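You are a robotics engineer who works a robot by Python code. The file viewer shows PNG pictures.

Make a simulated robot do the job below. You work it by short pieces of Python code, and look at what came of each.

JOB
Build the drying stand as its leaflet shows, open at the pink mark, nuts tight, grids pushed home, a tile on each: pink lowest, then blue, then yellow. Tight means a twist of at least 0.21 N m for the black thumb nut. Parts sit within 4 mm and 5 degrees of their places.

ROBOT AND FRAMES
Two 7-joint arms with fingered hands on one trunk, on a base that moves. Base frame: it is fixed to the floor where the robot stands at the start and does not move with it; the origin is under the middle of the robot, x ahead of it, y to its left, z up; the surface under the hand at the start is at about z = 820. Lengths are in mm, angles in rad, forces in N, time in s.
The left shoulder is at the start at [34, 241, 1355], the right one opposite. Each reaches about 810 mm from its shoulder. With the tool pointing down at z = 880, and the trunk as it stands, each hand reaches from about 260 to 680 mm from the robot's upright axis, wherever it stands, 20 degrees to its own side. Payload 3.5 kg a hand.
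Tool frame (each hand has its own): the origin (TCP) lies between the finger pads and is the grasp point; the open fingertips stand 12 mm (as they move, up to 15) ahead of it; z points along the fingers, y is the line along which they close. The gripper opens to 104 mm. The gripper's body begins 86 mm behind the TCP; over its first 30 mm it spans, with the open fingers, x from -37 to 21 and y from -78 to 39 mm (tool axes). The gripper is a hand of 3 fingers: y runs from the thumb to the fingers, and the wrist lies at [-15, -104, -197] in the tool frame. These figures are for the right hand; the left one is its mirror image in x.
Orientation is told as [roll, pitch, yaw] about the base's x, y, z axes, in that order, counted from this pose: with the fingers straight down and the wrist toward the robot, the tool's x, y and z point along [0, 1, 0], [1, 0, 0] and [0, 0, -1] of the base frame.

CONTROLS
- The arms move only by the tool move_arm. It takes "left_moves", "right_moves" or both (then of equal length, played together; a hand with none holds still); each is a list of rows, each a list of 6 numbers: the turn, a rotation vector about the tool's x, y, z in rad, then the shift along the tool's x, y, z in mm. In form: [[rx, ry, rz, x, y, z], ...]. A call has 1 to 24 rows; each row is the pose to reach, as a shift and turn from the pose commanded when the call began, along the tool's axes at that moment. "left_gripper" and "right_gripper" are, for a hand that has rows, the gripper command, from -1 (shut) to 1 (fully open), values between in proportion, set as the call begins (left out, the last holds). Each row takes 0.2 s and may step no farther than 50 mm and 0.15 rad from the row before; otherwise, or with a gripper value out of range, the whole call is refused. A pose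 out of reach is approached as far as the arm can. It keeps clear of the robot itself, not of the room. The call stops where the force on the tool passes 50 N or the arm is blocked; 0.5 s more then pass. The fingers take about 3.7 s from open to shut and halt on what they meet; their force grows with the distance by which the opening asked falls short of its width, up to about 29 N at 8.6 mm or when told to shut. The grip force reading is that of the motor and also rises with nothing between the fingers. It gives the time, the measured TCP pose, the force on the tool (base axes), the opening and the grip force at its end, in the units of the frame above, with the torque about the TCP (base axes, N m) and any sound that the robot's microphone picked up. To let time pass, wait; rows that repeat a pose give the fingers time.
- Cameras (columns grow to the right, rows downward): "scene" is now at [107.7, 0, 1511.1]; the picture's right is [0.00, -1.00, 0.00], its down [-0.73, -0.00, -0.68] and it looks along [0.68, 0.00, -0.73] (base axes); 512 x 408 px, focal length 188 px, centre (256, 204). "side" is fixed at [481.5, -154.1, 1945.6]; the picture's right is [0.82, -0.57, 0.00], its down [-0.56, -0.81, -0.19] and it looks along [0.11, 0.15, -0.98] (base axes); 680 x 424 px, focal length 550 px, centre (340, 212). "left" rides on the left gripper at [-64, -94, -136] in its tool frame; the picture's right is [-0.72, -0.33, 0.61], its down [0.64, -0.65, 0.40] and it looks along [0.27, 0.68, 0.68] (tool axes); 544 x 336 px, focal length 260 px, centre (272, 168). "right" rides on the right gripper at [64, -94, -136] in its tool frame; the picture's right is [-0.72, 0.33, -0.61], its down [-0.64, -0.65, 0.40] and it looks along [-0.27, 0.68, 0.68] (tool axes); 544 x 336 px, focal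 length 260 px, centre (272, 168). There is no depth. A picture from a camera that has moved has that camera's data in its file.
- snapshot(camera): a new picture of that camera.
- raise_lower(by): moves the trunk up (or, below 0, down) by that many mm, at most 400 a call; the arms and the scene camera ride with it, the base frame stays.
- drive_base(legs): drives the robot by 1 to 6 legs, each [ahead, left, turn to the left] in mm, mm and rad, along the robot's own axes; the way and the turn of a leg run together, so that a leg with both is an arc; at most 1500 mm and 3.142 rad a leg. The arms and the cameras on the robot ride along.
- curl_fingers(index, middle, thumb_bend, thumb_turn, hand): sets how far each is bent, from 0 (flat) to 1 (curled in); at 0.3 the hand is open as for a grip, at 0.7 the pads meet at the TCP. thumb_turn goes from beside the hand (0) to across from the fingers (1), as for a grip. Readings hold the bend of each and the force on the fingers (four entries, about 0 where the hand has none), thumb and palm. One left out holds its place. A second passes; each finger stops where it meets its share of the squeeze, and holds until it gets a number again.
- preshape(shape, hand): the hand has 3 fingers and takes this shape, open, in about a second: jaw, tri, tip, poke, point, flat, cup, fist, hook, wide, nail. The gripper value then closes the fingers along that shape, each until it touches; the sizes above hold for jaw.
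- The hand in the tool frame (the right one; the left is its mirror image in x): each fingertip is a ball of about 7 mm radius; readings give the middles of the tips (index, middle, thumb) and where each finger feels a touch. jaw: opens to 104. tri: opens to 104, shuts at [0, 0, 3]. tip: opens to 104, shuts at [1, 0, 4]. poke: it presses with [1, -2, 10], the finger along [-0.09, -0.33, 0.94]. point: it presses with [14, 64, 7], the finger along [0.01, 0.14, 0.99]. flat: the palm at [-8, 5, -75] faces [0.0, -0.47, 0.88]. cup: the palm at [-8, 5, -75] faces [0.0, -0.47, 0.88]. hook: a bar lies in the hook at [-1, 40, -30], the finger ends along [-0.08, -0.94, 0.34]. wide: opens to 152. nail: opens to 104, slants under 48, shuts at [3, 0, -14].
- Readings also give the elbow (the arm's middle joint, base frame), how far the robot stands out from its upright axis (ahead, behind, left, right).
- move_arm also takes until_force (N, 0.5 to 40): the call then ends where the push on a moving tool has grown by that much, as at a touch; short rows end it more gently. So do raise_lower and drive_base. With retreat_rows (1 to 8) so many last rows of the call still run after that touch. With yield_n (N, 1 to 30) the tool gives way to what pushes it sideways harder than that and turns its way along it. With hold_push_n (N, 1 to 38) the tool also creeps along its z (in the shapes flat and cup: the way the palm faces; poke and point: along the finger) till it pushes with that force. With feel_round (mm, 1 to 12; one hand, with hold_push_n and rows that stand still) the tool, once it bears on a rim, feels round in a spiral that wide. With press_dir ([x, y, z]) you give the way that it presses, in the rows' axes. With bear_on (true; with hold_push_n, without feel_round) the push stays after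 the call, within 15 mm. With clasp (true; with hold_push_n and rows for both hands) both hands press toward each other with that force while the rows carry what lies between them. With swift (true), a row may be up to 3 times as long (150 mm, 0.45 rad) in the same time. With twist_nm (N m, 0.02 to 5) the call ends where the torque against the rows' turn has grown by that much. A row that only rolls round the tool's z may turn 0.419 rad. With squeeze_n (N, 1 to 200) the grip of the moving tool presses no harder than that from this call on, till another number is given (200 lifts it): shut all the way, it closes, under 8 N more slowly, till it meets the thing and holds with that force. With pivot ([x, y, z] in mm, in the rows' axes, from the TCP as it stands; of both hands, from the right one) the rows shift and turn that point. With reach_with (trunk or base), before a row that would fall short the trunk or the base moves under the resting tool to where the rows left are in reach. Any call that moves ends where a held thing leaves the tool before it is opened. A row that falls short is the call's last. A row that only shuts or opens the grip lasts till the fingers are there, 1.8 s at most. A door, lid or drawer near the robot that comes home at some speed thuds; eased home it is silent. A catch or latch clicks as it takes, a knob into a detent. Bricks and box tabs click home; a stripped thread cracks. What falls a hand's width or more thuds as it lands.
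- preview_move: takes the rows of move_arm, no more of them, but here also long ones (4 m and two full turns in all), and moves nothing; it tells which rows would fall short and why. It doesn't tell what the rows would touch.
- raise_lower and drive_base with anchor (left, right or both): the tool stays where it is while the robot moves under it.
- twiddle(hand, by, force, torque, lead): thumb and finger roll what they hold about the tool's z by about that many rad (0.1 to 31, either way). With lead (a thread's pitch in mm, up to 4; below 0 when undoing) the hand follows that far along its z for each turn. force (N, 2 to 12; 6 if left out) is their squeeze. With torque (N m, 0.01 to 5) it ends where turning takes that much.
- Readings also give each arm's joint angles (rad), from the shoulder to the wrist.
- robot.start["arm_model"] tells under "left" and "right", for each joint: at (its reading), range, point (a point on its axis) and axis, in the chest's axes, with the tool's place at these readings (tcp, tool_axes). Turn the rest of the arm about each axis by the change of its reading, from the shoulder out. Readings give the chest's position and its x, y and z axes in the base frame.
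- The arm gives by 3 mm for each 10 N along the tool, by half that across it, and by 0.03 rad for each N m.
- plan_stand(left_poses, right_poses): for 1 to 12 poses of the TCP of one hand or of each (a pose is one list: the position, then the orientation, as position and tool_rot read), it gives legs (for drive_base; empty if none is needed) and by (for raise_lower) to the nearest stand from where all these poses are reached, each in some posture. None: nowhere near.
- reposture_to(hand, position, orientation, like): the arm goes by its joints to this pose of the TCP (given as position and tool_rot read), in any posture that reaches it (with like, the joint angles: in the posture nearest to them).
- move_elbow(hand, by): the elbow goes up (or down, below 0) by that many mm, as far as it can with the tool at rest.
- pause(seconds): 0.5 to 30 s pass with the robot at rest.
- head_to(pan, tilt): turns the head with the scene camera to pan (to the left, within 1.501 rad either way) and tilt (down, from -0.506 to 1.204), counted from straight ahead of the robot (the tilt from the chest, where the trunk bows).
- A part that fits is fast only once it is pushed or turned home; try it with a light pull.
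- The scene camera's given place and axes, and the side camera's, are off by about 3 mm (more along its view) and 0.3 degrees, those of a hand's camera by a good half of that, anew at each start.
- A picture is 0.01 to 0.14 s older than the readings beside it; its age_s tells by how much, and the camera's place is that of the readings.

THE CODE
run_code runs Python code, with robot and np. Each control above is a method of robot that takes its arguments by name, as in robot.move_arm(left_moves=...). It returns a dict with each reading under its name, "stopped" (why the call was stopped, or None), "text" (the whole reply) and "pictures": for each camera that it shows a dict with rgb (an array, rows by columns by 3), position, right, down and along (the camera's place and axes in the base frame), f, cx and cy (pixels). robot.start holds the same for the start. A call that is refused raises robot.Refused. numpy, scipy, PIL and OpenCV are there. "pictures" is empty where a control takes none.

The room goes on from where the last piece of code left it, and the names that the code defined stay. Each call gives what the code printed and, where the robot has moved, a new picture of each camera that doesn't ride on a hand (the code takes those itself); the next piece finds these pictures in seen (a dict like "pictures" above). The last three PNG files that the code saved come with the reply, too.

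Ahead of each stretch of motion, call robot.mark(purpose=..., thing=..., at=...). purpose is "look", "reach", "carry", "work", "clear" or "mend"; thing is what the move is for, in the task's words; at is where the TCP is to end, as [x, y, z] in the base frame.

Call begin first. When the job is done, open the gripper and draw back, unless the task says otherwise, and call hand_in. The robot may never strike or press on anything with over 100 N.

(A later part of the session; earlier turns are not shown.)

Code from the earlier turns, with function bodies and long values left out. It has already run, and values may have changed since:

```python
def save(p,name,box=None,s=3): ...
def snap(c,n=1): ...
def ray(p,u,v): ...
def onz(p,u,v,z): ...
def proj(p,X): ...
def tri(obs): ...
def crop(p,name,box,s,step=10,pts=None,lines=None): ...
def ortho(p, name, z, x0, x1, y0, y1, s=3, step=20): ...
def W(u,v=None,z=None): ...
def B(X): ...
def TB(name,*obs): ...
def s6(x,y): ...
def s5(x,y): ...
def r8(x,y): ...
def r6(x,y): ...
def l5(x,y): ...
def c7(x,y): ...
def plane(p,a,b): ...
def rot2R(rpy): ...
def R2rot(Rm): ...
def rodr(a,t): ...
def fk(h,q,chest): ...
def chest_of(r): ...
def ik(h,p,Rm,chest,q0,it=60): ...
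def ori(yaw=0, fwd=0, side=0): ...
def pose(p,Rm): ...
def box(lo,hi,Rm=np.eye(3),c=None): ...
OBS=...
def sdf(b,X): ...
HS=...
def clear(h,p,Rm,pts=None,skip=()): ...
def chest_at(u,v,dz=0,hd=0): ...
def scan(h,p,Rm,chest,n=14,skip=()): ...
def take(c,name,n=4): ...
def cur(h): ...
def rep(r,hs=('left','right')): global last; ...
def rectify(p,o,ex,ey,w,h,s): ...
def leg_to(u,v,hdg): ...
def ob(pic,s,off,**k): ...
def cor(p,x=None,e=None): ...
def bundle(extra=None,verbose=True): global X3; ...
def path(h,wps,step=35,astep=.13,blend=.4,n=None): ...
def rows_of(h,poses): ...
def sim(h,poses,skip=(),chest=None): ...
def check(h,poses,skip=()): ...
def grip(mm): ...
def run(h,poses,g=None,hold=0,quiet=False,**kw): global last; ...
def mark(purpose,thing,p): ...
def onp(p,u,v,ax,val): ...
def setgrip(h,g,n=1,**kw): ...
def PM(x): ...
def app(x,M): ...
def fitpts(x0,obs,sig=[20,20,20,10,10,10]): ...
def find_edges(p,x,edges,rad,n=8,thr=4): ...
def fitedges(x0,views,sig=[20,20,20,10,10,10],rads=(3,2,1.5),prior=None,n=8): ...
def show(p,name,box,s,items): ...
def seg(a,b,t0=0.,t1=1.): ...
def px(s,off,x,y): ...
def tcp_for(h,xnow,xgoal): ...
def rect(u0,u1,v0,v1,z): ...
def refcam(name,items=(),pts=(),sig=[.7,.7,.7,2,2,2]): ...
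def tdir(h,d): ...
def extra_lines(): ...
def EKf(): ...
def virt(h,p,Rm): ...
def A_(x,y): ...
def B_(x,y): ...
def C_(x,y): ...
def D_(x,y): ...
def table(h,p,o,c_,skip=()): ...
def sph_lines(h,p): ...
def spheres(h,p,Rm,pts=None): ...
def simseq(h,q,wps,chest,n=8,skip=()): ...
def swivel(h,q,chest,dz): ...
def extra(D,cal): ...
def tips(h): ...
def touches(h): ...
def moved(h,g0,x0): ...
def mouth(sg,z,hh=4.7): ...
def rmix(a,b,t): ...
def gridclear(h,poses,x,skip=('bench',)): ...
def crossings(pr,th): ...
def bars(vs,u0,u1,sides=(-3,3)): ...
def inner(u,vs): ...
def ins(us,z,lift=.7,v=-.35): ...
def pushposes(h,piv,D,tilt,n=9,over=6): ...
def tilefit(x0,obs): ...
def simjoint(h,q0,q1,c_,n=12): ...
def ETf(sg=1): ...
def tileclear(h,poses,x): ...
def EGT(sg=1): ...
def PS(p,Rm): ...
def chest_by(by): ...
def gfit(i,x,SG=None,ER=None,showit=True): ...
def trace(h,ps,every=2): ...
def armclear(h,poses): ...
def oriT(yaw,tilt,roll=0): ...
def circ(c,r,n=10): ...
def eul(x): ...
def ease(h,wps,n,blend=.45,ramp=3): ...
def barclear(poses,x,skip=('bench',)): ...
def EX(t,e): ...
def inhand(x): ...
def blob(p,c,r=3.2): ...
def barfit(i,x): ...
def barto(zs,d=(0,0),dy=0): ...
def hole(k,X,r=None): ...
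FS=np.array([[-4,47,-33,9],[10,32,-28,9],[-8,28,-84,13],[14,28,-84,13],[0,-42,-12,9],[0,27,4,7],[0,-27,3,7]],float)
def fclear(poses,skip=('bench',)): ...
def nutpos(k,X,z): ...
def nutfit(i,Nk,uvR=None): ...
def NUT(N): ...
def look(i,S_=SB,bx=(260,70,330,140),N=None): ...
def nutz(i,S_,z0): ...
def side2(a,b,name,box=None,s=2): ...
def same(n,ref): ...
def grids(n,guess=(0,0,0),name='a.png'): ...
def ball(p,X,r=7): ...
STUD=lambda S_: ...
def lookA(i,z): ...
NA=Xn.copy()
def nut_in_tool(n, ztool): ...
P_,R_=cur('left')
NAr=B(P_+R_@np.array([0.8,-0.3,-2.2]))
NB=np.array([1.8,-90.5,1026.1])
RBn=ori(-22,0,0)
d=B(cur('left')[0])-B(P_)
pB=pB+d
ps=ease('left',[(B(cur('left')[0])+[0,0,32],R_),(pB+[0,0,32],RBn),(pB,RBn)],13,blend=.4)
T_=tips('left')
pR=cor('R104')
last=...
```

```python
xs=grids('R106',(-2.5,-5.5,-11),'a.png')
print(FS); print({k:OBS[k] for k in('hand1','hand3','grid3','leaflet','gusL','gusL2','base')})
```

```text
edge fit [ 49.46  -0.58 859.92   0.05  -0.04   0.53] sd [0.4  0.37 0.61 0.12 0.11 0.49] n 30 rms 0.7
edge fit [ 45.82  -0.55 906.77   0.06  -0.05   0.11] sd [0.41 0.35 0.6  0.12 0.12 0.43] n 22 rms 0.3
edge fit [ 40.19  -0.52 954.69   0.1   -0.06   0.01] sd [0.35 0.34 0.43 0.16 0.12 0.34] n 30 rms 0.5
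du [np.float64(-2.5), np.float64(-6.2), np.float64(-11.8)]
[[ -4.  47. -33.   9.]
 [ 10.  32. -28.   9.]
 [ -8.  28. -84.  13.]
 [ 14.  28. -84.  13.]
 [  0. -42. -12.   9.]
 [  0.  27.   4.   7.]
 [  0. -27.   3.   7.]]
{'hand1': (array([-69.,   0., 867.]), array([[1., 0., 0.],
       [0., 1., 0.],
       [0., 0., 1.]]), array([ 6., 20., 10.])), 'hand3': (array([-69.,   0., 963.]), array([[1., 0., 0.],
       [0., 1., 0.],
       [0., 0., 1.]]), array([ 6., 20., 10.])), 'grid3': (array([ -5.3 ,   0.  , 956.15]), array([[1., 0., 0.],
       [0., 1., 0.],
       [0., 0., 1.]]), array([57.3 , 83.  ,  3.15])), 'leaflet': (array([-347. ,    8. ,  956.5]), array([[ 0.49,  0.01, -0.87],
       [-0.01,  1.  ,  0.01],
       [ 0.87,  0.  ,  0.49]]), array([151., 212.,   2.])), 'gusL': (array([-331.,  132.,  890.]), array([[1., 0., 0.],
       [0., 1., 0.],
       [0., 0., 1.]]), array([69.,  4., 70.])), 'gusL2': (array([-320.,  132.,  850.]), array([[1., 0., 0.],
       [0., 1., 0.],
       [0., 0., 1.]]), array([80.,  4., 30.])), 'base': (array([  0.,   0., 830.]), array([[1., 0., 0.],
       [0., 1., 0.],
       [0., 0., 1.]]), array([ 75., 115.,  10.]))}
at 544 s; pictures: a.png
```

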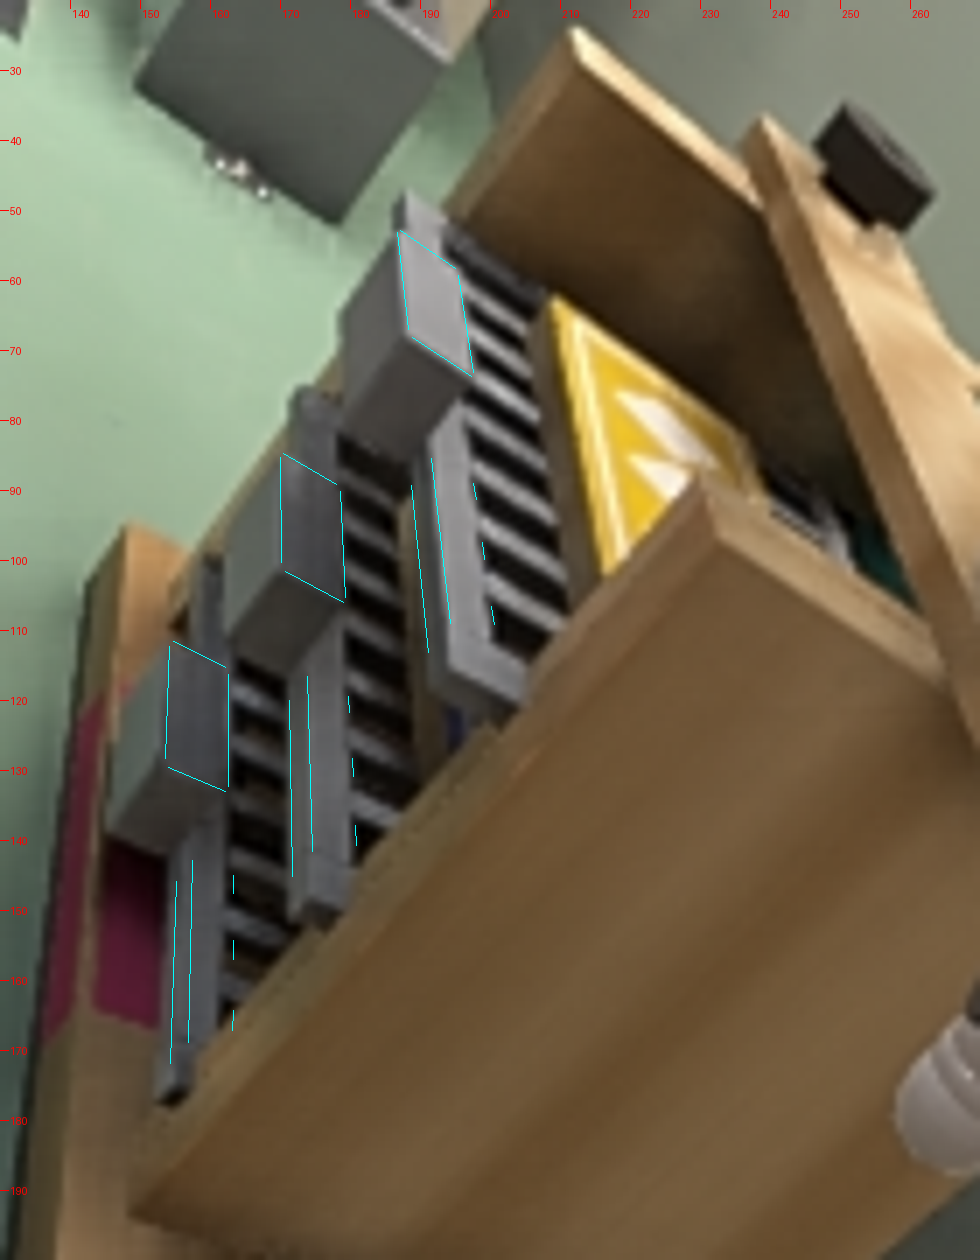

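```python
FT=np.array([[10,47,-33,9],[9.5,36,-10,8.5],[-8,47,-33,9],[-9,35,-10,8.5],[-9,25,4,7],[-8,28,-84,13],[14,28,-84,13],[12,40,-58,11],[0,-42,-12,9],[0,-27,3,7.5],[0,-50,-45,12]],float)
tipM=np.array([9,26,3.5])
def fcl(P_,R_): return min((round(float((sdf(b,B(FT[:,:3]@R_.T+P_))-FT[:,3]).min()),1),k) for k,b in OBS.items())
c_=chest_of(last); q0=np.array(last['left_joint angles'])
STAND=[k for k in OBS if k not in('leaflet','gusL','gusR','gusL2','gusR2','wall','bench','fan','fanfoot','rack')]
def tp(u,z,R_,v=-0.4): return W(np.array([u-7,v,z]))-R_@tipM
res=[]
for yaw in (-45,-60,-75,-90):
  for fwd in (10,15,20,25,30,35):
    for side in (0,-15):
        R_=ori(yaw,fwd,side); q=q0.copy(); ok=True; cs=[]; cl=[]; fs=[]; es=[]
        for u,z in((-100,1030),(-100,962),(-75,962),(-95,914),(-75,914),(-75,866),(-100,866)):
            P_=tp(u,z,R_); q,e,pts=ik('left',P_,R_,c_,q); es.append(e)
            cl.append(clear('left',P_,R_,pts,skip=STAND+['bench']))
            X,r,nm=spheres('left',P_,R_,pts); m=np.linalg.norm(X-P_,axis=1)>75
            cs.append(min((round(float((sdf(OBS[k],X[m])-r[m]).min())),k) for k in STAND) if False else 0)
            fs.append(fcl(P_,R_))
        print(yaw,fwd,side,'room',min(cl),'fingers',min(fs),'ik',round(max(es),1),q.round(2),B(pts[3]).round())
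```

```text
-45 10 0 room (-15, 'leaflet', 'cam') fingers (-8.6, 'hand2') ik 0.0 [ 1.14  0.42 -1.8   1.86  0.22 -0.95  1.08] [-252.  362. 1131.]
-45 10 -15 room (-14, 'leaflet', 'fore') fingers (-11.0, 'hand2') ik 0.0 [ 0.93  0.56 -1.62  1.85  0.03 -0.65  1.14] [-297.  400. 1096.]
-45 15 0 room (-21, 'leaflet', 'wrist') fingers (-7.6, 'hand2') ik 0.0 [ 1.13  0.41 -1.84  1.88  0.07 -0.98  1.16] [-254.  361. 1127.]
-45 15 -15 room (-22, 'leaflet', 'fore') fingers (-7.6, 'hand2') ik 0.1 [ 0.9   0.55 -1.65  1.86 -0.17 -0.7   1.25] [-301.  398. 1090.]
-45 20 0 room (-31, 'leaflet', 'wrist') fingers (-4.1, 'hand2') ik 0.0 [ 1.11  0.41 -1.88  1.89 -0.07 -1.02  1.22] [-257.  359. 1121.]
-45 20 -15 room (-40, 'leaflet', 'wrist') fingers (-4.1, 'hand2') ik 0.1 [ 0.88  0.54 -1.68  1.86 -0.35 -0.75  1.35] [-306.  395. 1083.]
-45 25 0 room (-35, 'leaflet', 'wrist') fingers (-1.1, 'hand1') ik 0.1 [ 1.09  0.39 -1.92  1.88 -0.21 -1.07  1.27] [-260.  356. 1114.]
-45 25 -15 room (-49, 'leaflet', 'wrist') fingers (-0.7, 'hand2') ik 0.1 [ 0.85  0.52 -1.72  1.84 -0.51 -0.81  1.43] [-309.  390. 1077.]
-45 30 0 room (-42, 'leaflet', 'wrist') fingers (0.0, 'hand1') ik 0.1 [ 1.06  0.38 -1.96  1.87 -0.34 -1.11  1.31] [-264.  352. 1107.]
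-45 30 -15 room (-52, 'leaflet', 'wrist') fingers (0.7, 'hand1') ik 0.1 [ 0.84  0.5  -1.76  1.82 -0.65 -0.87  1.51] [-311.  384. 1071.]
-45 35 0 room (-46, 'leaflet', 'wrist') fingers (1.2, 'hand1') ik 0.1 [ 1.04  0.36 -2.    1.84 -0.46 -1.16  1.35] [-267.  347. 1100.]
-45 35 -15 room (-54, 'leaflet', 'wrist') fingers (1.8, 'hand1') ik 0.1 [ 0.83  0.47 -1.81  1.78 -0.78 -0.95  1.57] [-312.  377. 1066.]
-60 10 0 room (-5, 'leaflet', 'cam') fingers (-6.6, 'hand2') ik 0.0 [ 1.13  0.47 -1.72  1.82  0.45 -0.76  0.65] [-257.  378. 1134.]
-60 10 -15 room (6, 'leaflet', 'cam') fingers (-6.9, 'hand2') ik 0.1 [ 0.94  0.59 -1.58  1.78  0.34 -0.44  0.65] [-297.  408. 1103.]
-60 15 0 room (-7, 'leaflet', 'cam') fingers (-3.5, 'hand2') ik 0.0 [ 1.11  0.48 -1.75  1.85  0.27 -0.78  0.75] [-261.  379. 1129.]
-60 15 -15 room (-3, 'leaflet', 'fore') fingers (-3.5, 'hand2') ik 0.0 [ 0.89  0.59 -1.58  1.81  0.1  -0.47  0.79] [-306.  409. 1094.]
-60 20 0 room (-14, 'leaflet', 'fore') fingers (-1.1, 'hand1') ik 0.0 [ 1.09  0.48 -1.79  1.87  0.1  -0.81  0.83] [-264.  379. 1123.]
-60 20 -15 room (-14, 'leaflet', 'wrist') fingers (-0.2, 'hand1') ik 0.1 [ 0.85  0.59 -1.58  1.82 -0.13 -0.5   0.92] [-314.  408. 1085.]
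-60 25 0 room (-19, 'leaflet', 'wrist') fingers (0.0, 'hand1') ik 0.0 [ 1.07  0.47 -1.82  1.88 -0.06 -0.84  0.9 ] [-268.  378. 1118.]
-60 25 -15 room (-29, 'leaflet', 'wrist') fingers (0.9, 'hand1') ik 0.1 [ 0.81  0.58 -1.59  1.83 -0.35 -0.54  1.04] [-320.  406. 1078.]
-60 30 0 room (-30, 'leaflet', 'wrist') fingers (1.2, 'hand1') ik 0.1 [ 1.06  0.47 -1.86  1.88 -0.22 -0.88  0.97] [-270.  376. 1112.]
-60 30 -15 room (-37, 'leaflet', 'fore') fingers (1.9, 'hand1') ik 0.1 [ 0.79  0.57 -1.62  1.82 -0.55 -0.6   1.16] [-324.  403. 1072.]
-60 35 0 room (-48, 'leaflet', 'wrist') fingers (2.3, 'hand1') ik 0.1 [ 1.04  0.45 -1.91  1.87 -0.36 -0.93  1.03] [-273.  372. 1107.]
-60 35 -15 room (-43, 'gusL', 'wrist') fingers (2.9, 'hand1') ik 0.1 [ 0.78  0.55 -1.67  1.8  -0.73 -0.67  1.27] [-325.  398. 1068.]
-75 10 0 room (17, 'leaflet', 'cam') fingers (-1.7, 'hand2') ik 0.1 [ 1.17  0.48 -1.7   1.74  0.81 -0.63  0.14] [-253.  380. 1144.]
-75 10 -15 room (9, 'gusL', 'cam') fingers (-2.0, 'hand2') ik 0.0 [ 1.06  0.58 -1.68  1.69  0.93 -0.28 -0.03] [-278.  407. 1126.]
-75 15 0 room (9, 'leaflet', 'cam') fingers (-0.5, 'hand1') ik 0.1 [ 1.15  0.5  -1.72  1.79  0.61 -0.64  0.26] [-257.  384. 1139.]
-75 15 -15 room (-1, 'gusL', 'cam') fingers (0.4, 'hand1') ik 0.1 [ 1.    0.6  -1.63  1.73  0.59 -0.3   0.2 ] [-289.  411. 1114.]
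-75 20 0 room (2, 'leaflet', 'fore') fingers (0.7, 'hand1') ik 0.1 [ 1.12  0.5  -1.74  1.82  0.41 -0.65  0.36] [-262.  386. 1133.]
-75 20 -15 room (-9, 'gusL', 'cam') fingers (1.4, 'hand1') ik 0.1 [ 0.93  0.6  -1.6   1.76  0.29 -0.33  0.38] [-301.  413. 1102.]
-75 25 0 room (-6, 'leaflet', 'fore') fingers (1.7, 'hand1') ik 0.1 [ 1.1   0.51 -1.76  1.85  0.23 -0.68  0.46] [-266.  387. 1127.]
-75 25 -15 room (-11, 'leaflet', 'cam') fingers (2.4, 'hand1') ik 0.1 [ 0.87  0.61 -1.57  1.79  0.03 -0.36  0.53] [-312.  413. 1091.]
-75 30 0 room (-10, 'leaflet', 'fore') fingers (2.8, 'hand1') ik 0.0 [ 1.08  0.51 -1.79  1.87  0.04 -0.71  0.55] [-270.  387. 1122.]
-75 30 -15 room (-15, 'leaflet', 'fore') fingers (3.4, 'hand1') ik 0.1 [ 0.81  0.6  -1.56  1.8  -0.22 -0.39  0.67] [-321.  412. 1081.]
-75 35 0 room (-19, 'leaflet', 'fore') fingers (3.9, 'hand1') ik 0.0 [ 1.06  0.5  -1.83  1.87 -0.13 -0.74  0.63] [-273.  386. 1116.]
-75 35 -15 room (-28, 'leaflet', 'fore') fingers (4.3, 'hand1') ik 0.1 [ 0.78  0.6  -1.56  1.8  -0.46 -0.43  0.81] [-329.  410. 1073.]
-90 10 0 room (44, 'leaflet', 'fore') fingers (0.7, 'hand1') ik 0.1 [ 1.2   0.46 -1.68  1.62  1.24 -0.64 -0.45] [-246.  373. 1151.]
-90 10 -15 room (42, 'gusL', 'cam') fingers (1.4, 'hand1') ik 0.1 [ 1.08  0.55 -1.63  1.57  1.67 -0.4  -0.95] [-271.  398. 1129.]
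-90 15 0 room (35, 'leaflet', 'cam') fingers (1.7, 'hand1') ik 0.1 [ 1.21  0.47 -1.73  1.68  1.05 -0.59 -0.3 ] [-247.  377. 1153.]
-90 15 -15 room (31, 'gusL', 'cam') fingers (2.4, 'hand1') ik 0.1 [ 1.23  0.55 -1.87  1.63  1.45 -0.17 -0.66] [-255.  398. 1158.]
-90 20 0 room (22, 'gusL', 'cam') fingers (2.8, 'hand1') ik 0.1 [ 1.2   0.49 -1.75  1.74  0.83 -0.58 -0.16] [-250.  381. 1151.]
-90 20 -15 room (21, 'gusL', 'cam') fingers (3.3, 'hand1') ik 0.1 [ 1.11  0.58 -1.74  1.69  0.97 -0.22 -0.34] [-273.  407. 1134.]
-90 25 0 room (9, 'gusL', 'cam') fingers (3.8, 'hand1') ik 0.1 [ 1.18  0.5  -1.77  1.79  0.62 -0.59 -0.03] [-254.  384. 1146.]
-90 25 -15 room (11, 'gusL', 'cam') fingers (4.3, 'hand1') ik 0.1 [ 1.03  0.6  -1.69  1.73  0.57 -0.25 -0.06] [-285.  411. 1121.]
-90 30 0 room (1, 'gusL', 'cam') fingers (4.9, 'hand1') ik 0.1 [ 1.15  0.51 -1.78  1.82  0.41 -0.61  0.08] [-258.  387. 1140.]
-90 30 -15 room (2, 'gusL', 'cam') fingers (5.2, 'hand1') ik 0.1 [ 0.96  0.61 -1.64  1.76  0.26 -0.28  0.13] [-297.  413. 1107.]
-90 35 0 room (-6, 'gusL', 'cam') fingers (5.8, 'hand1') ik 0.1 [ 1.13  0.51 -1.81  1.85  0.22 -0.63  0.19] [-262.  388. 1134.]
-90 35 -15 room (-6, 'gusL', 'cam') fingers (6.1, 'hand1') ik 0.1 [ 0.89  0.61 -1.61  1.78 -0.02 -0.32  0.29] [-308.  414. 1095.]
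at 544 s; pictures: none, as the robot has not moved
```

```python
RP=ori(-91,17,-3)
for k,du in(('1',-2.5),('2',-6.2),('3',-11.8)):
    for n in('hand','grid'):
        c0,Rr,hs=OBS[n+k]; OBS[n+k+'x']=(c0+[du,0,0],Rr,hs)
P_,R_=cur('left'); p0=B(P_)
p3=B(tp(-96,961,RP))
wps=[(p0+[0,0,36],R_),((-90,-25,1055),ori(-78,8,0)),(p3+[-6,0,35],RP),(p3,RP)]
ps=ease('left',wps,16); check('left',ps,skip=('studB','bar')); armclear('left',ps); trace('left',ps)
print([fcl(*p) for p in ps])
pp=ps+[(tp(u,z,RP),RP) for u,z in((-75,961),(-90,945),(-90,913),(-75,913),(-88,895),(-88,865),(-75,865),(-90,870))]
Q=trace('left',pp,0)
q=Q[len(ps)-1]
for P1,R1 in pp[len(ps):]:
    q,e,pts=ik('left',P1,R1,c_,q); print(B(P1).round(),clear('left',P1,R1,pts,skip=[k for k in OBS if k[:3] not in('lea','gus')]),clear('left',P1,R1,pts,skip=[k for k in OBS if k[-1]=='x']))
print(HS)
```

```text
left rows 16 worst (34, 'leaflet', 'cam', 13) ikerr 0.0 q [ 1.31  0.56 -1.59  1.88  1.14 -0.73 -0.3 ] elbow [-244.83  401.71 1186.3 ]
preview: every row is in reach
left fingertips at the last pose, as now bent (base frame): [[579.0, -9.0, 956.0], [597.0, -11.0, 961.0], [582.0, 21.0, 957.0]]
arm clear (107, 'h3', 'h3', 0)
[  -1.  -92. 1026.] [ 1.48  0.   -1.49  1.16  1.13 -0.97  0.44] 0 [-202.  237. 1227.] (59, 'wall', 'h3')
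[  -4.  -89. 1056.] [ 1.52  0.02 -1.46  1.21  1.17 -1.02  0.43] 0 [-199.  243. 1242.] (62, 'wall', 'h3')
[ -31.  -69. 1058.] [ 1.52  0.14 -1.46  1.41  1.19 -1.01  0.32] 0 [-199.  280. 1239.] (94, 'wall', 'h3')
[ -57.  -50. 1057.] [ 1.5   0.25 -1.47  1.57  1.24 -0.99  0.18] 0 [-203.  311. 1236.] (108, 'studB', 'h3')
[ -83.  -28. 1051.] [ 1.49  0.35 -1.47  1.71  1.28 -0.96  0.03] 0 [-210.  342. 1232.] (106, 'leaflet', 'cam')
[-103.   -1. 1027.] [ 1.44  0.47 -1.51  1.85  1.24 -0.88 -0.11] 0 [-224.  376. 1219.] (70, 'leaflet', 'cam')
[-116.   24.  993.] [ 1.37  0.57 -1.56  1.93  1.17 -0.79 -0.25] 0 [-241.  404. 1202.] (36, 'leaflet', 'cam')
[-113.   26.  963.] [ 1.31  0.57 -1.59  1.88  1.14 -0.73 -0.29] 0 [-245.  402. 1188.] (38, 'leaflet', 'cam')
min [ 1.31  0.   -1.59  1.16  1.13 -1.02 -0.3 ] max [ 1.52  0.57 -1.46  1.93  1.28 -0.73  0.44] maxstep [0.04 0.06 0.03 0.11 0.03 0.05 0.08]
[(6.5, 'bar'), (18.1, 'bar'), (29.8, 'studB'), (28.5, 'studB'), (32.0, 'studB'), (41.3, 'studB'), (44.2, 'sideB'), (44.5, 'sideB'), (47.7, 'sideB'), (53.4, 'sideB'), (46.0, 'hand3x'), (38.1, 'hand3x'), (33.1, 'hand3x'), (18.9, 'hand3x'), (12.3, 'hand3x'), (11.4, 'hand3x')]
min [ 1.16  0.   -1.69  1.16  1.08 -1.02 -0.49] max [ 1.52  0.57 -1.46  1.93  1.28 -0.52  0.44] maxstep [0.06 0.06 0.03 0.11 0.09 0.06 0.09]
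[-91.  26. 960.] (59, 'leaflet', 'cam') (37, 'sideA', 'thumb')
[-106.   26.  944.] (51, 'leaflet', 'cam') (45, 'sideA', 'thumb')
[-106.   26.  912.] (50, 'leaflet', 'fore') (28, 'hand3', 'h3')
[-91.  26. 912.] (59, 'leaflet', 'fore') (15, 'hand3', 'h3')
[-104.   26.  894.] (45, 'leaflet', 'fore') (20, 'hand3', 'h3')
[-104.   26.  864.] (39, 'leaflet', 'fore') (20, 'hand3', 'h3')
[-91.  26. 864.] (45, 'leaflet', 'fore') (7, 'hand3', 'h3')
[-106.   26.  869.] (38, 'leaflet', 'fore') (21, 'hand3', 'h3')
[[ -15. -104. -197.   52.]
 [ -15.  -71. -153.   39.]
 [ -15.  -52. -128.   34.]
 [ -10.  -30. -112.   30.]
 [  -8.   -5. -100.   30.]
 [  -8.   13.  -88.   28.]
 [  67. -100. -142.   16.]
 [  30.  -85. -140.   12.]
 [   0.  -30.  -75.   22.]]
at 544 s; pictures: scene, side
```

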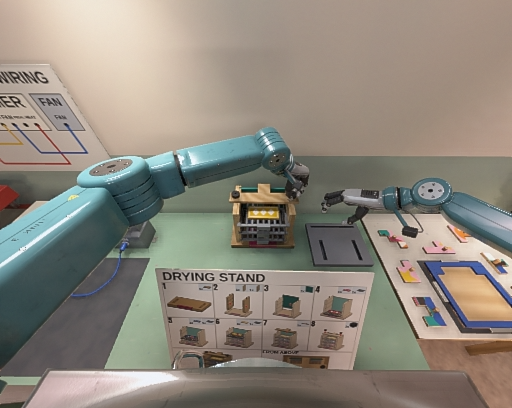

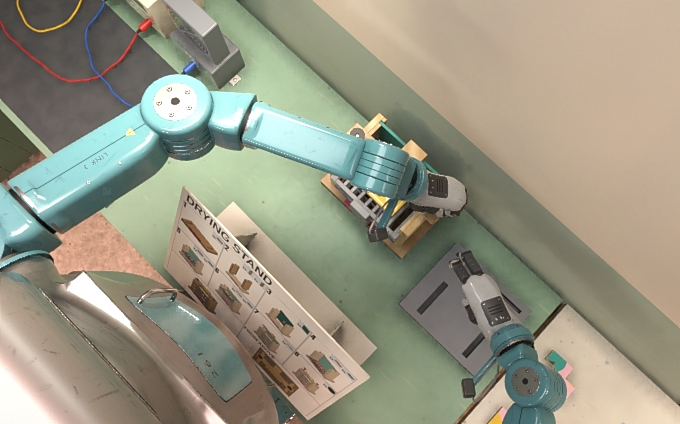

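```python
mark('clear','black thumb nut',p0+[0,0,30])
last=robot.move_arm(left_moves=[[0,0,0,1.0,-0.8,-0.5]],left_gripper=grip(37)); rep(last,('left',)); print(last['left_fingertips'])
if max(last['left_finger forces'])<1:
    P_,R_=cur('left'); p0=B(P_)
    wps=[(p0+[0,0,36],R_),((-90,-25,1055),ori(-78,8,0)),(p3+[-6,0,35],RP),(p3,RP)]
    mark('mend','grid',B(tp(-75,961,RP)))
    run('left',ease('left',wps,16)); print(tips('left'))
take('left','L107'); take('right','R107',8); same('R107','R75')
T_=tips('left'); pR=cor('R107'); crop(pR,'a.png',(100,0,280,200),5,10,lines=sum([ball(pR,t) for t in T_],[]))
show(cor('L107'),'b.png',(0,0,544,336),2.5,[])
```

```text
t 544.8 stopped None chest [-518.72   23.81 1277.9 ] []
  left tcp [   0.68  -91.96 1025.5 ] rpy [ -0.24   0.   -46.03] F [-0.63 -1.1  -0.7 ] T [0.02 0.02 0.  ] gap 20.7 gf 0.0 ff [1.3, 0.8, 0.0, 0.1, 1.1, 0.1]
    q [1.473, 0.007, -1.489, 1.164, 1.129, -0.97, 0.426] elbow [-203.97  236.49 1226.7 ] clear (58, 'wall', 'h3')
[[-9.4, 15.1, 4.0], [9.1, 18.8, 3.2], [-3.2, -18.9, 3.4]]
shift [[0.01, -0.0], [0.08, 0.11], [-0.02, 0.11], [-0.22, 0.07]]
at 545 s; pictures: scene, side, a.png, b.png
```

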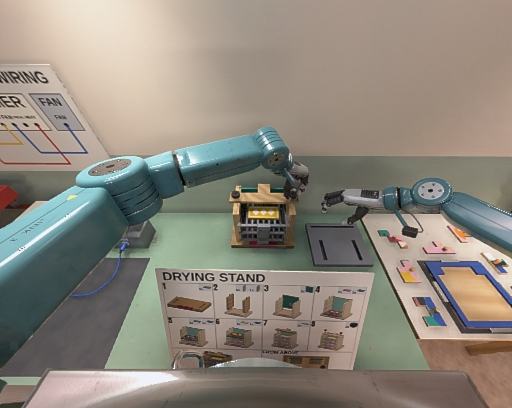

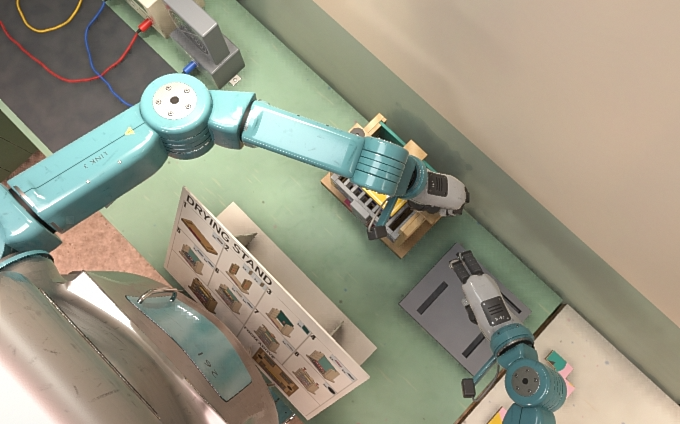

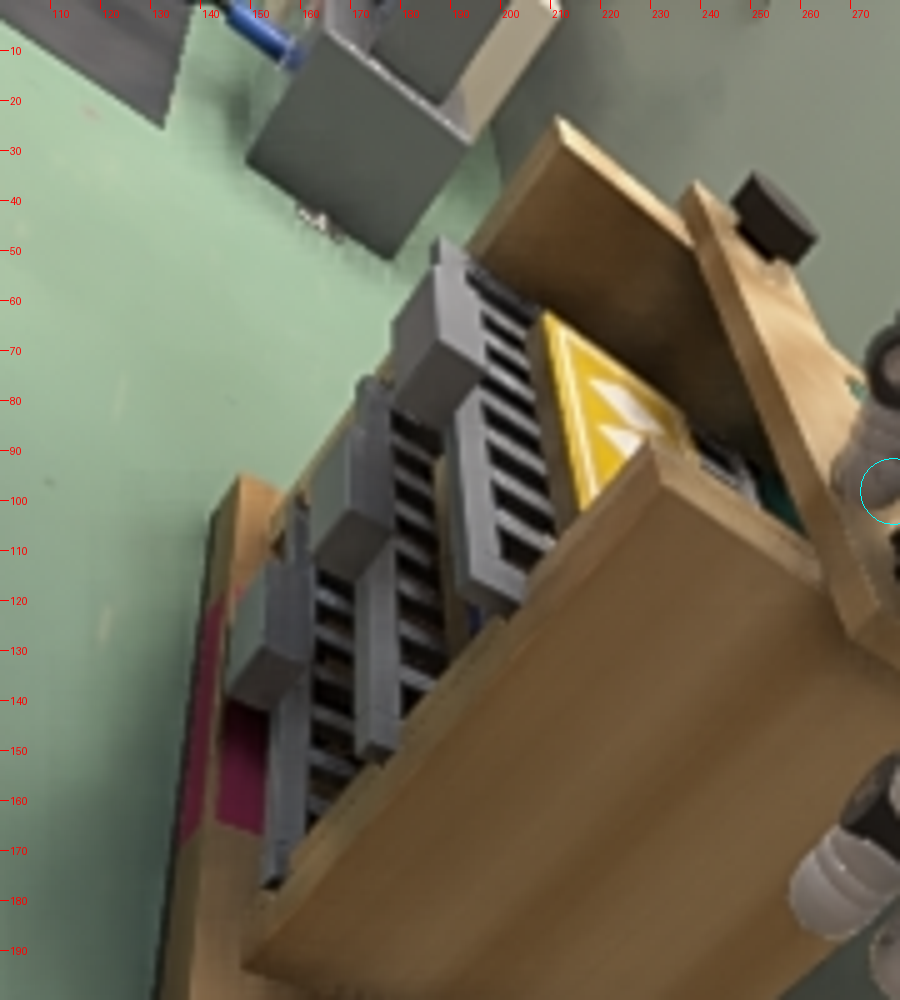

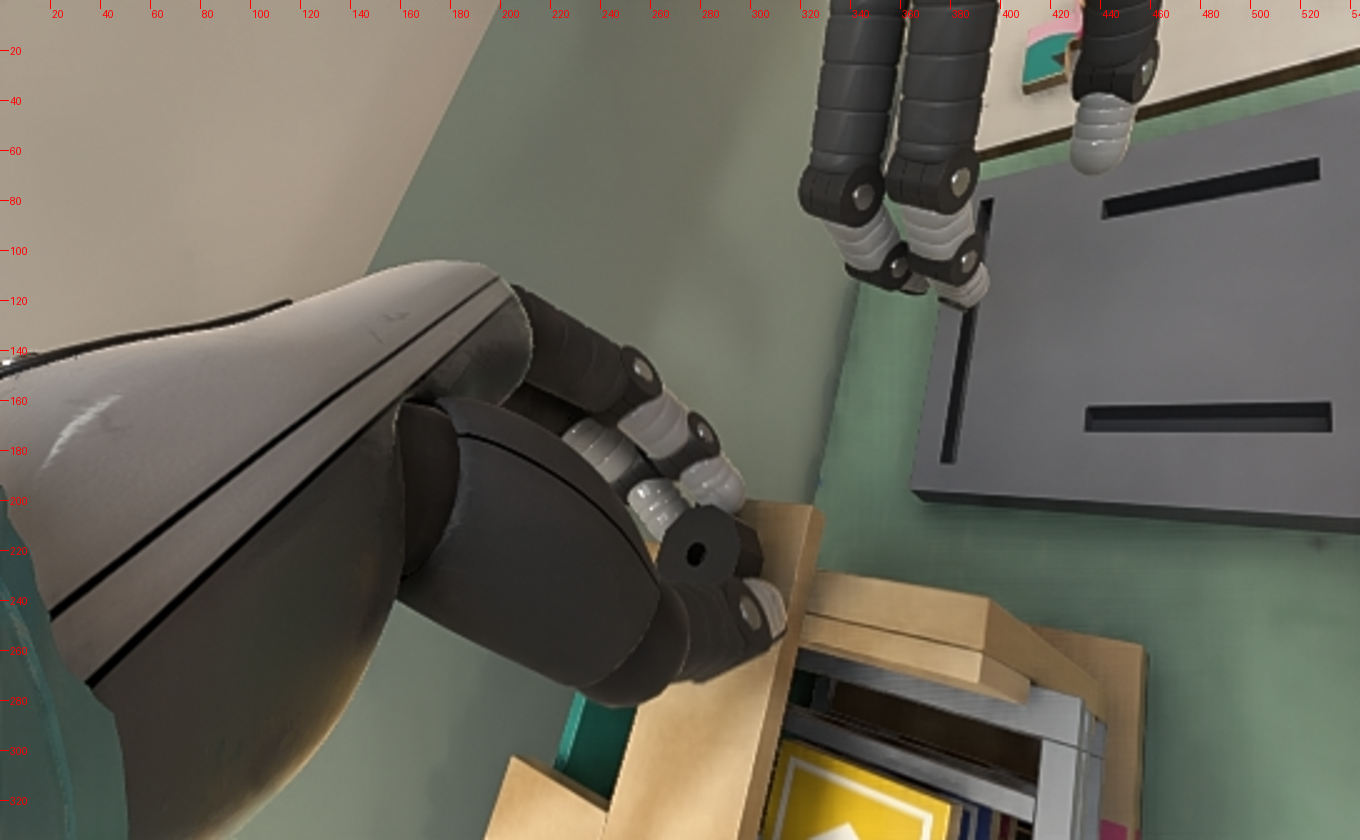

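```python
take('left','L108'); show(cor('L108'),'a.png',(200,130,360,290),5,[])
```

```text
at 545 s; pictures: a.png
```

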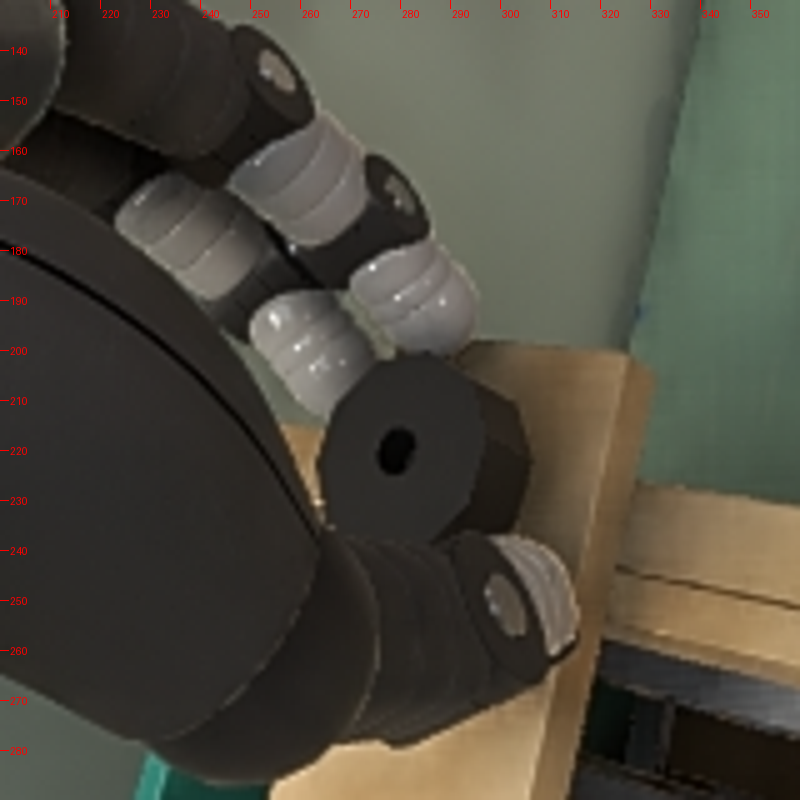

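```python
P_,R_=cur('left'); p0=B(P_)
wps=[(p0+[0,0,36],R_),((-90,-25,1055),ori(-78,8,0)),(p3+[-6,0,35],RP),(p3,RP)]
mark('mend','grid',B(tp(-75,961,RP)))
run('left',ease('left',wps,16)); print(tips('left'))
take('left','L109'); take('right','R109',8); same('R109','R75')
T_=tips('left'); pR=cor('R109'); crop(pR,'a.png',(100,0,280,200),5,10,lines=sum([ball(pR,t) for t in T_],[]))
show(cor('L109'),'b.png',(0,0,544,336),2.5,[])
```

```text
t 548.7 stopped None chest [-518.54   23.16 1279.  ] []
  left tcp [-113.49   25.58  959.6 ] rpy [ -2.66 -16.58 -90.87] F [-0.24  0.35  0.  ] T [-0.02  0.01 -0.02] gap 38.4 gf 0.0 ff [0.1, 0.0, 0.0, 0.1, 0.1, 0.0]
    q [1.295, 0.564, -1.576, 1.883, 1.131, -0.744, -0.297] elbow [-247.68  402.2  1183.5 ] clear (38, 'leaflet', 'cam')
[[-120.89   -0.34  954.84]
 [-104.01   -0.51  959.14]
 [-111.84   52.2   955.31]]
shift [[-8.91, 6.8], [0.06, -0.05], [-0.13, 0.1], [-0.13, 0.05]]
at 549 s; pictures: scene, side, a.png, b.png
```

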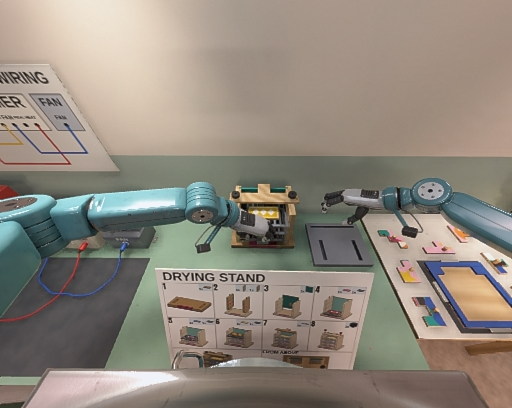

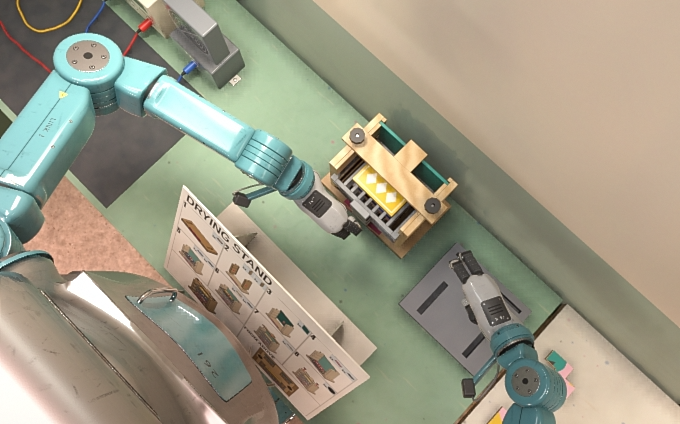

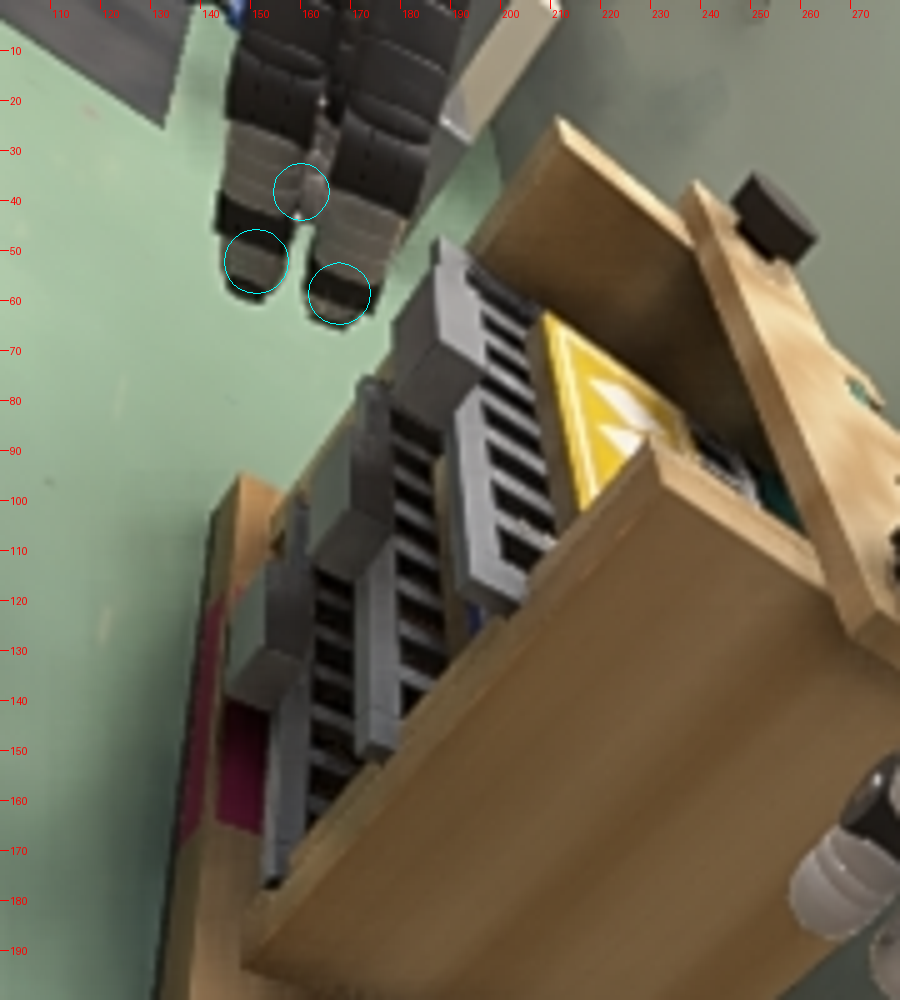

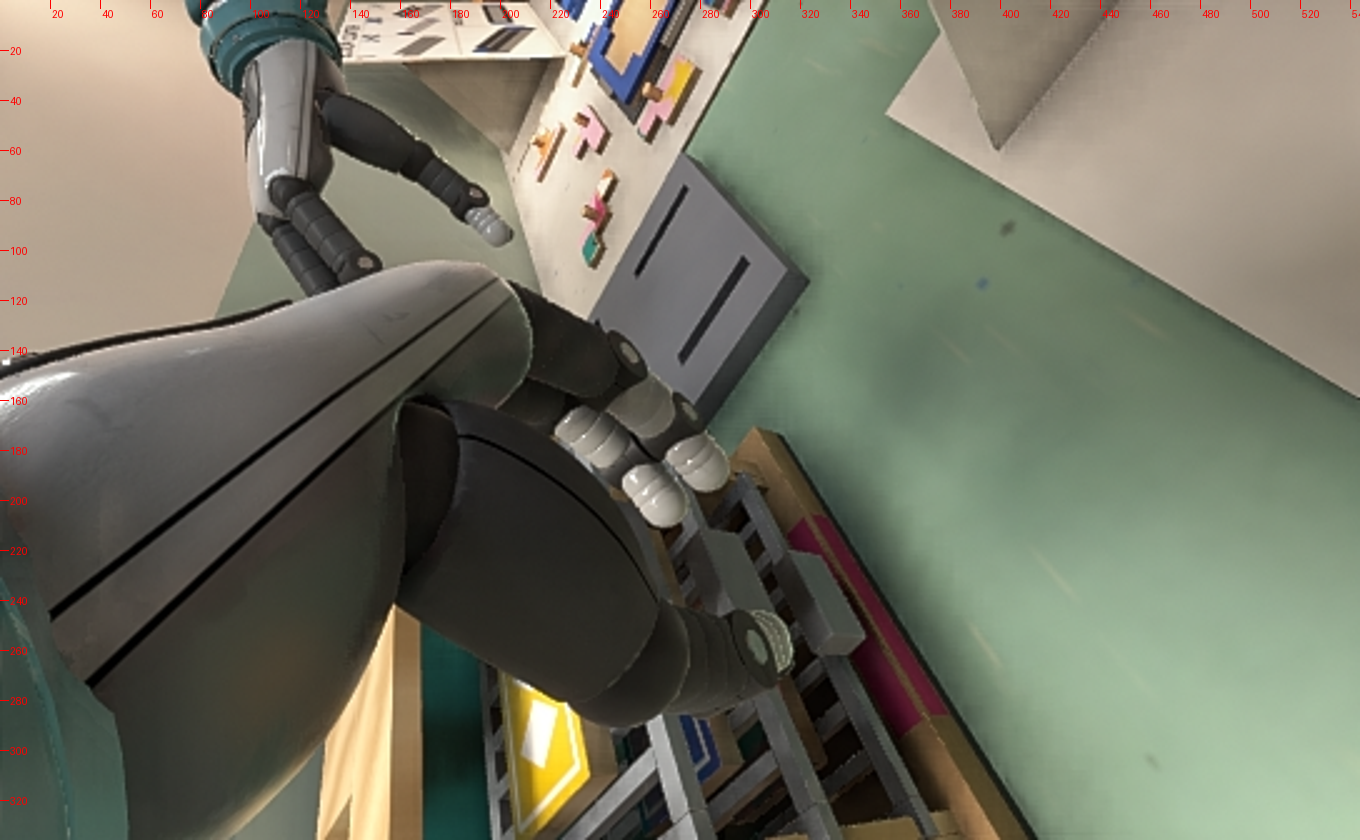

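```python
def pushg(z,us,f=5):
    r=run('left',[(tp(u,z,RP),RP) for u in us],until_force=f); print(tips('left')[1],touches('left')); return r
pushg(962,(-92,-88,-84,-80,-77.5,-76,-74.5,-73,-71.5,-70))
take('right','R110',8); same('R110','R75'); xs=grids('R110',(-2.5,-6,0),'a.png')
side2('R80','R110','b.png',(140,30,260,190),7)
```

```text
t 551.7 stopped stopped in row 10 (left hand): the force on the tool changed by as much as was asked; the commanded pose now lies on the row's line, as far along as the tool got chest [-518.8    23.42 1277.2 ] []
  left tcp [-88.93  25.99 963.  ] rpy [ -3.38 -16.9  -91.17] F [-2.16 -0.08 -0.1 ] T [ 0.02  0.05 -0.03] gap 39.1 gf 0.1 ff [0.0, 2.2, 0.0, 0.0, 0.0, 0.0]
    q [1.333, 0.543, -1.59, 1.789, 1.243, -0.703, -0.407] elbow [-239.71  395.62 1189.1 ] clear (36, 'sideA', 'thumb')
[-79.49  -0.36 964.29] [None, array([-74.2,   0.1, 960.2]), None]
shift [[-0.06, 0.06], [0.4, 0.07], [-0.12, 0.21], [0.04, 0.15]]
edge fit [ 49.51  -0.6  859.92   0.08  -0.04   0.74] sd [0.37 0.39 0.62 0.14 0.11 0.5 ] n 31 rms 0.5
edge fit [ 46.17  -0.57 906.55   0.12  -0.05   0.15] sd [0.37 0.37 0.6  0.19 0.12 0.44] n 31 rms 0.4
edge fit [ 53.37  -0.49 955.3    0.07  -0.04  -0.01] sd [0.4  0.32 0.39 0.13 0.11 0.33] n 29 rms 0.55
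du [np.float64(-2.5), np.float64(-5.8), np.float64(1.4)]
at 552 s; pictures: scene, side, a.png, b.png
```

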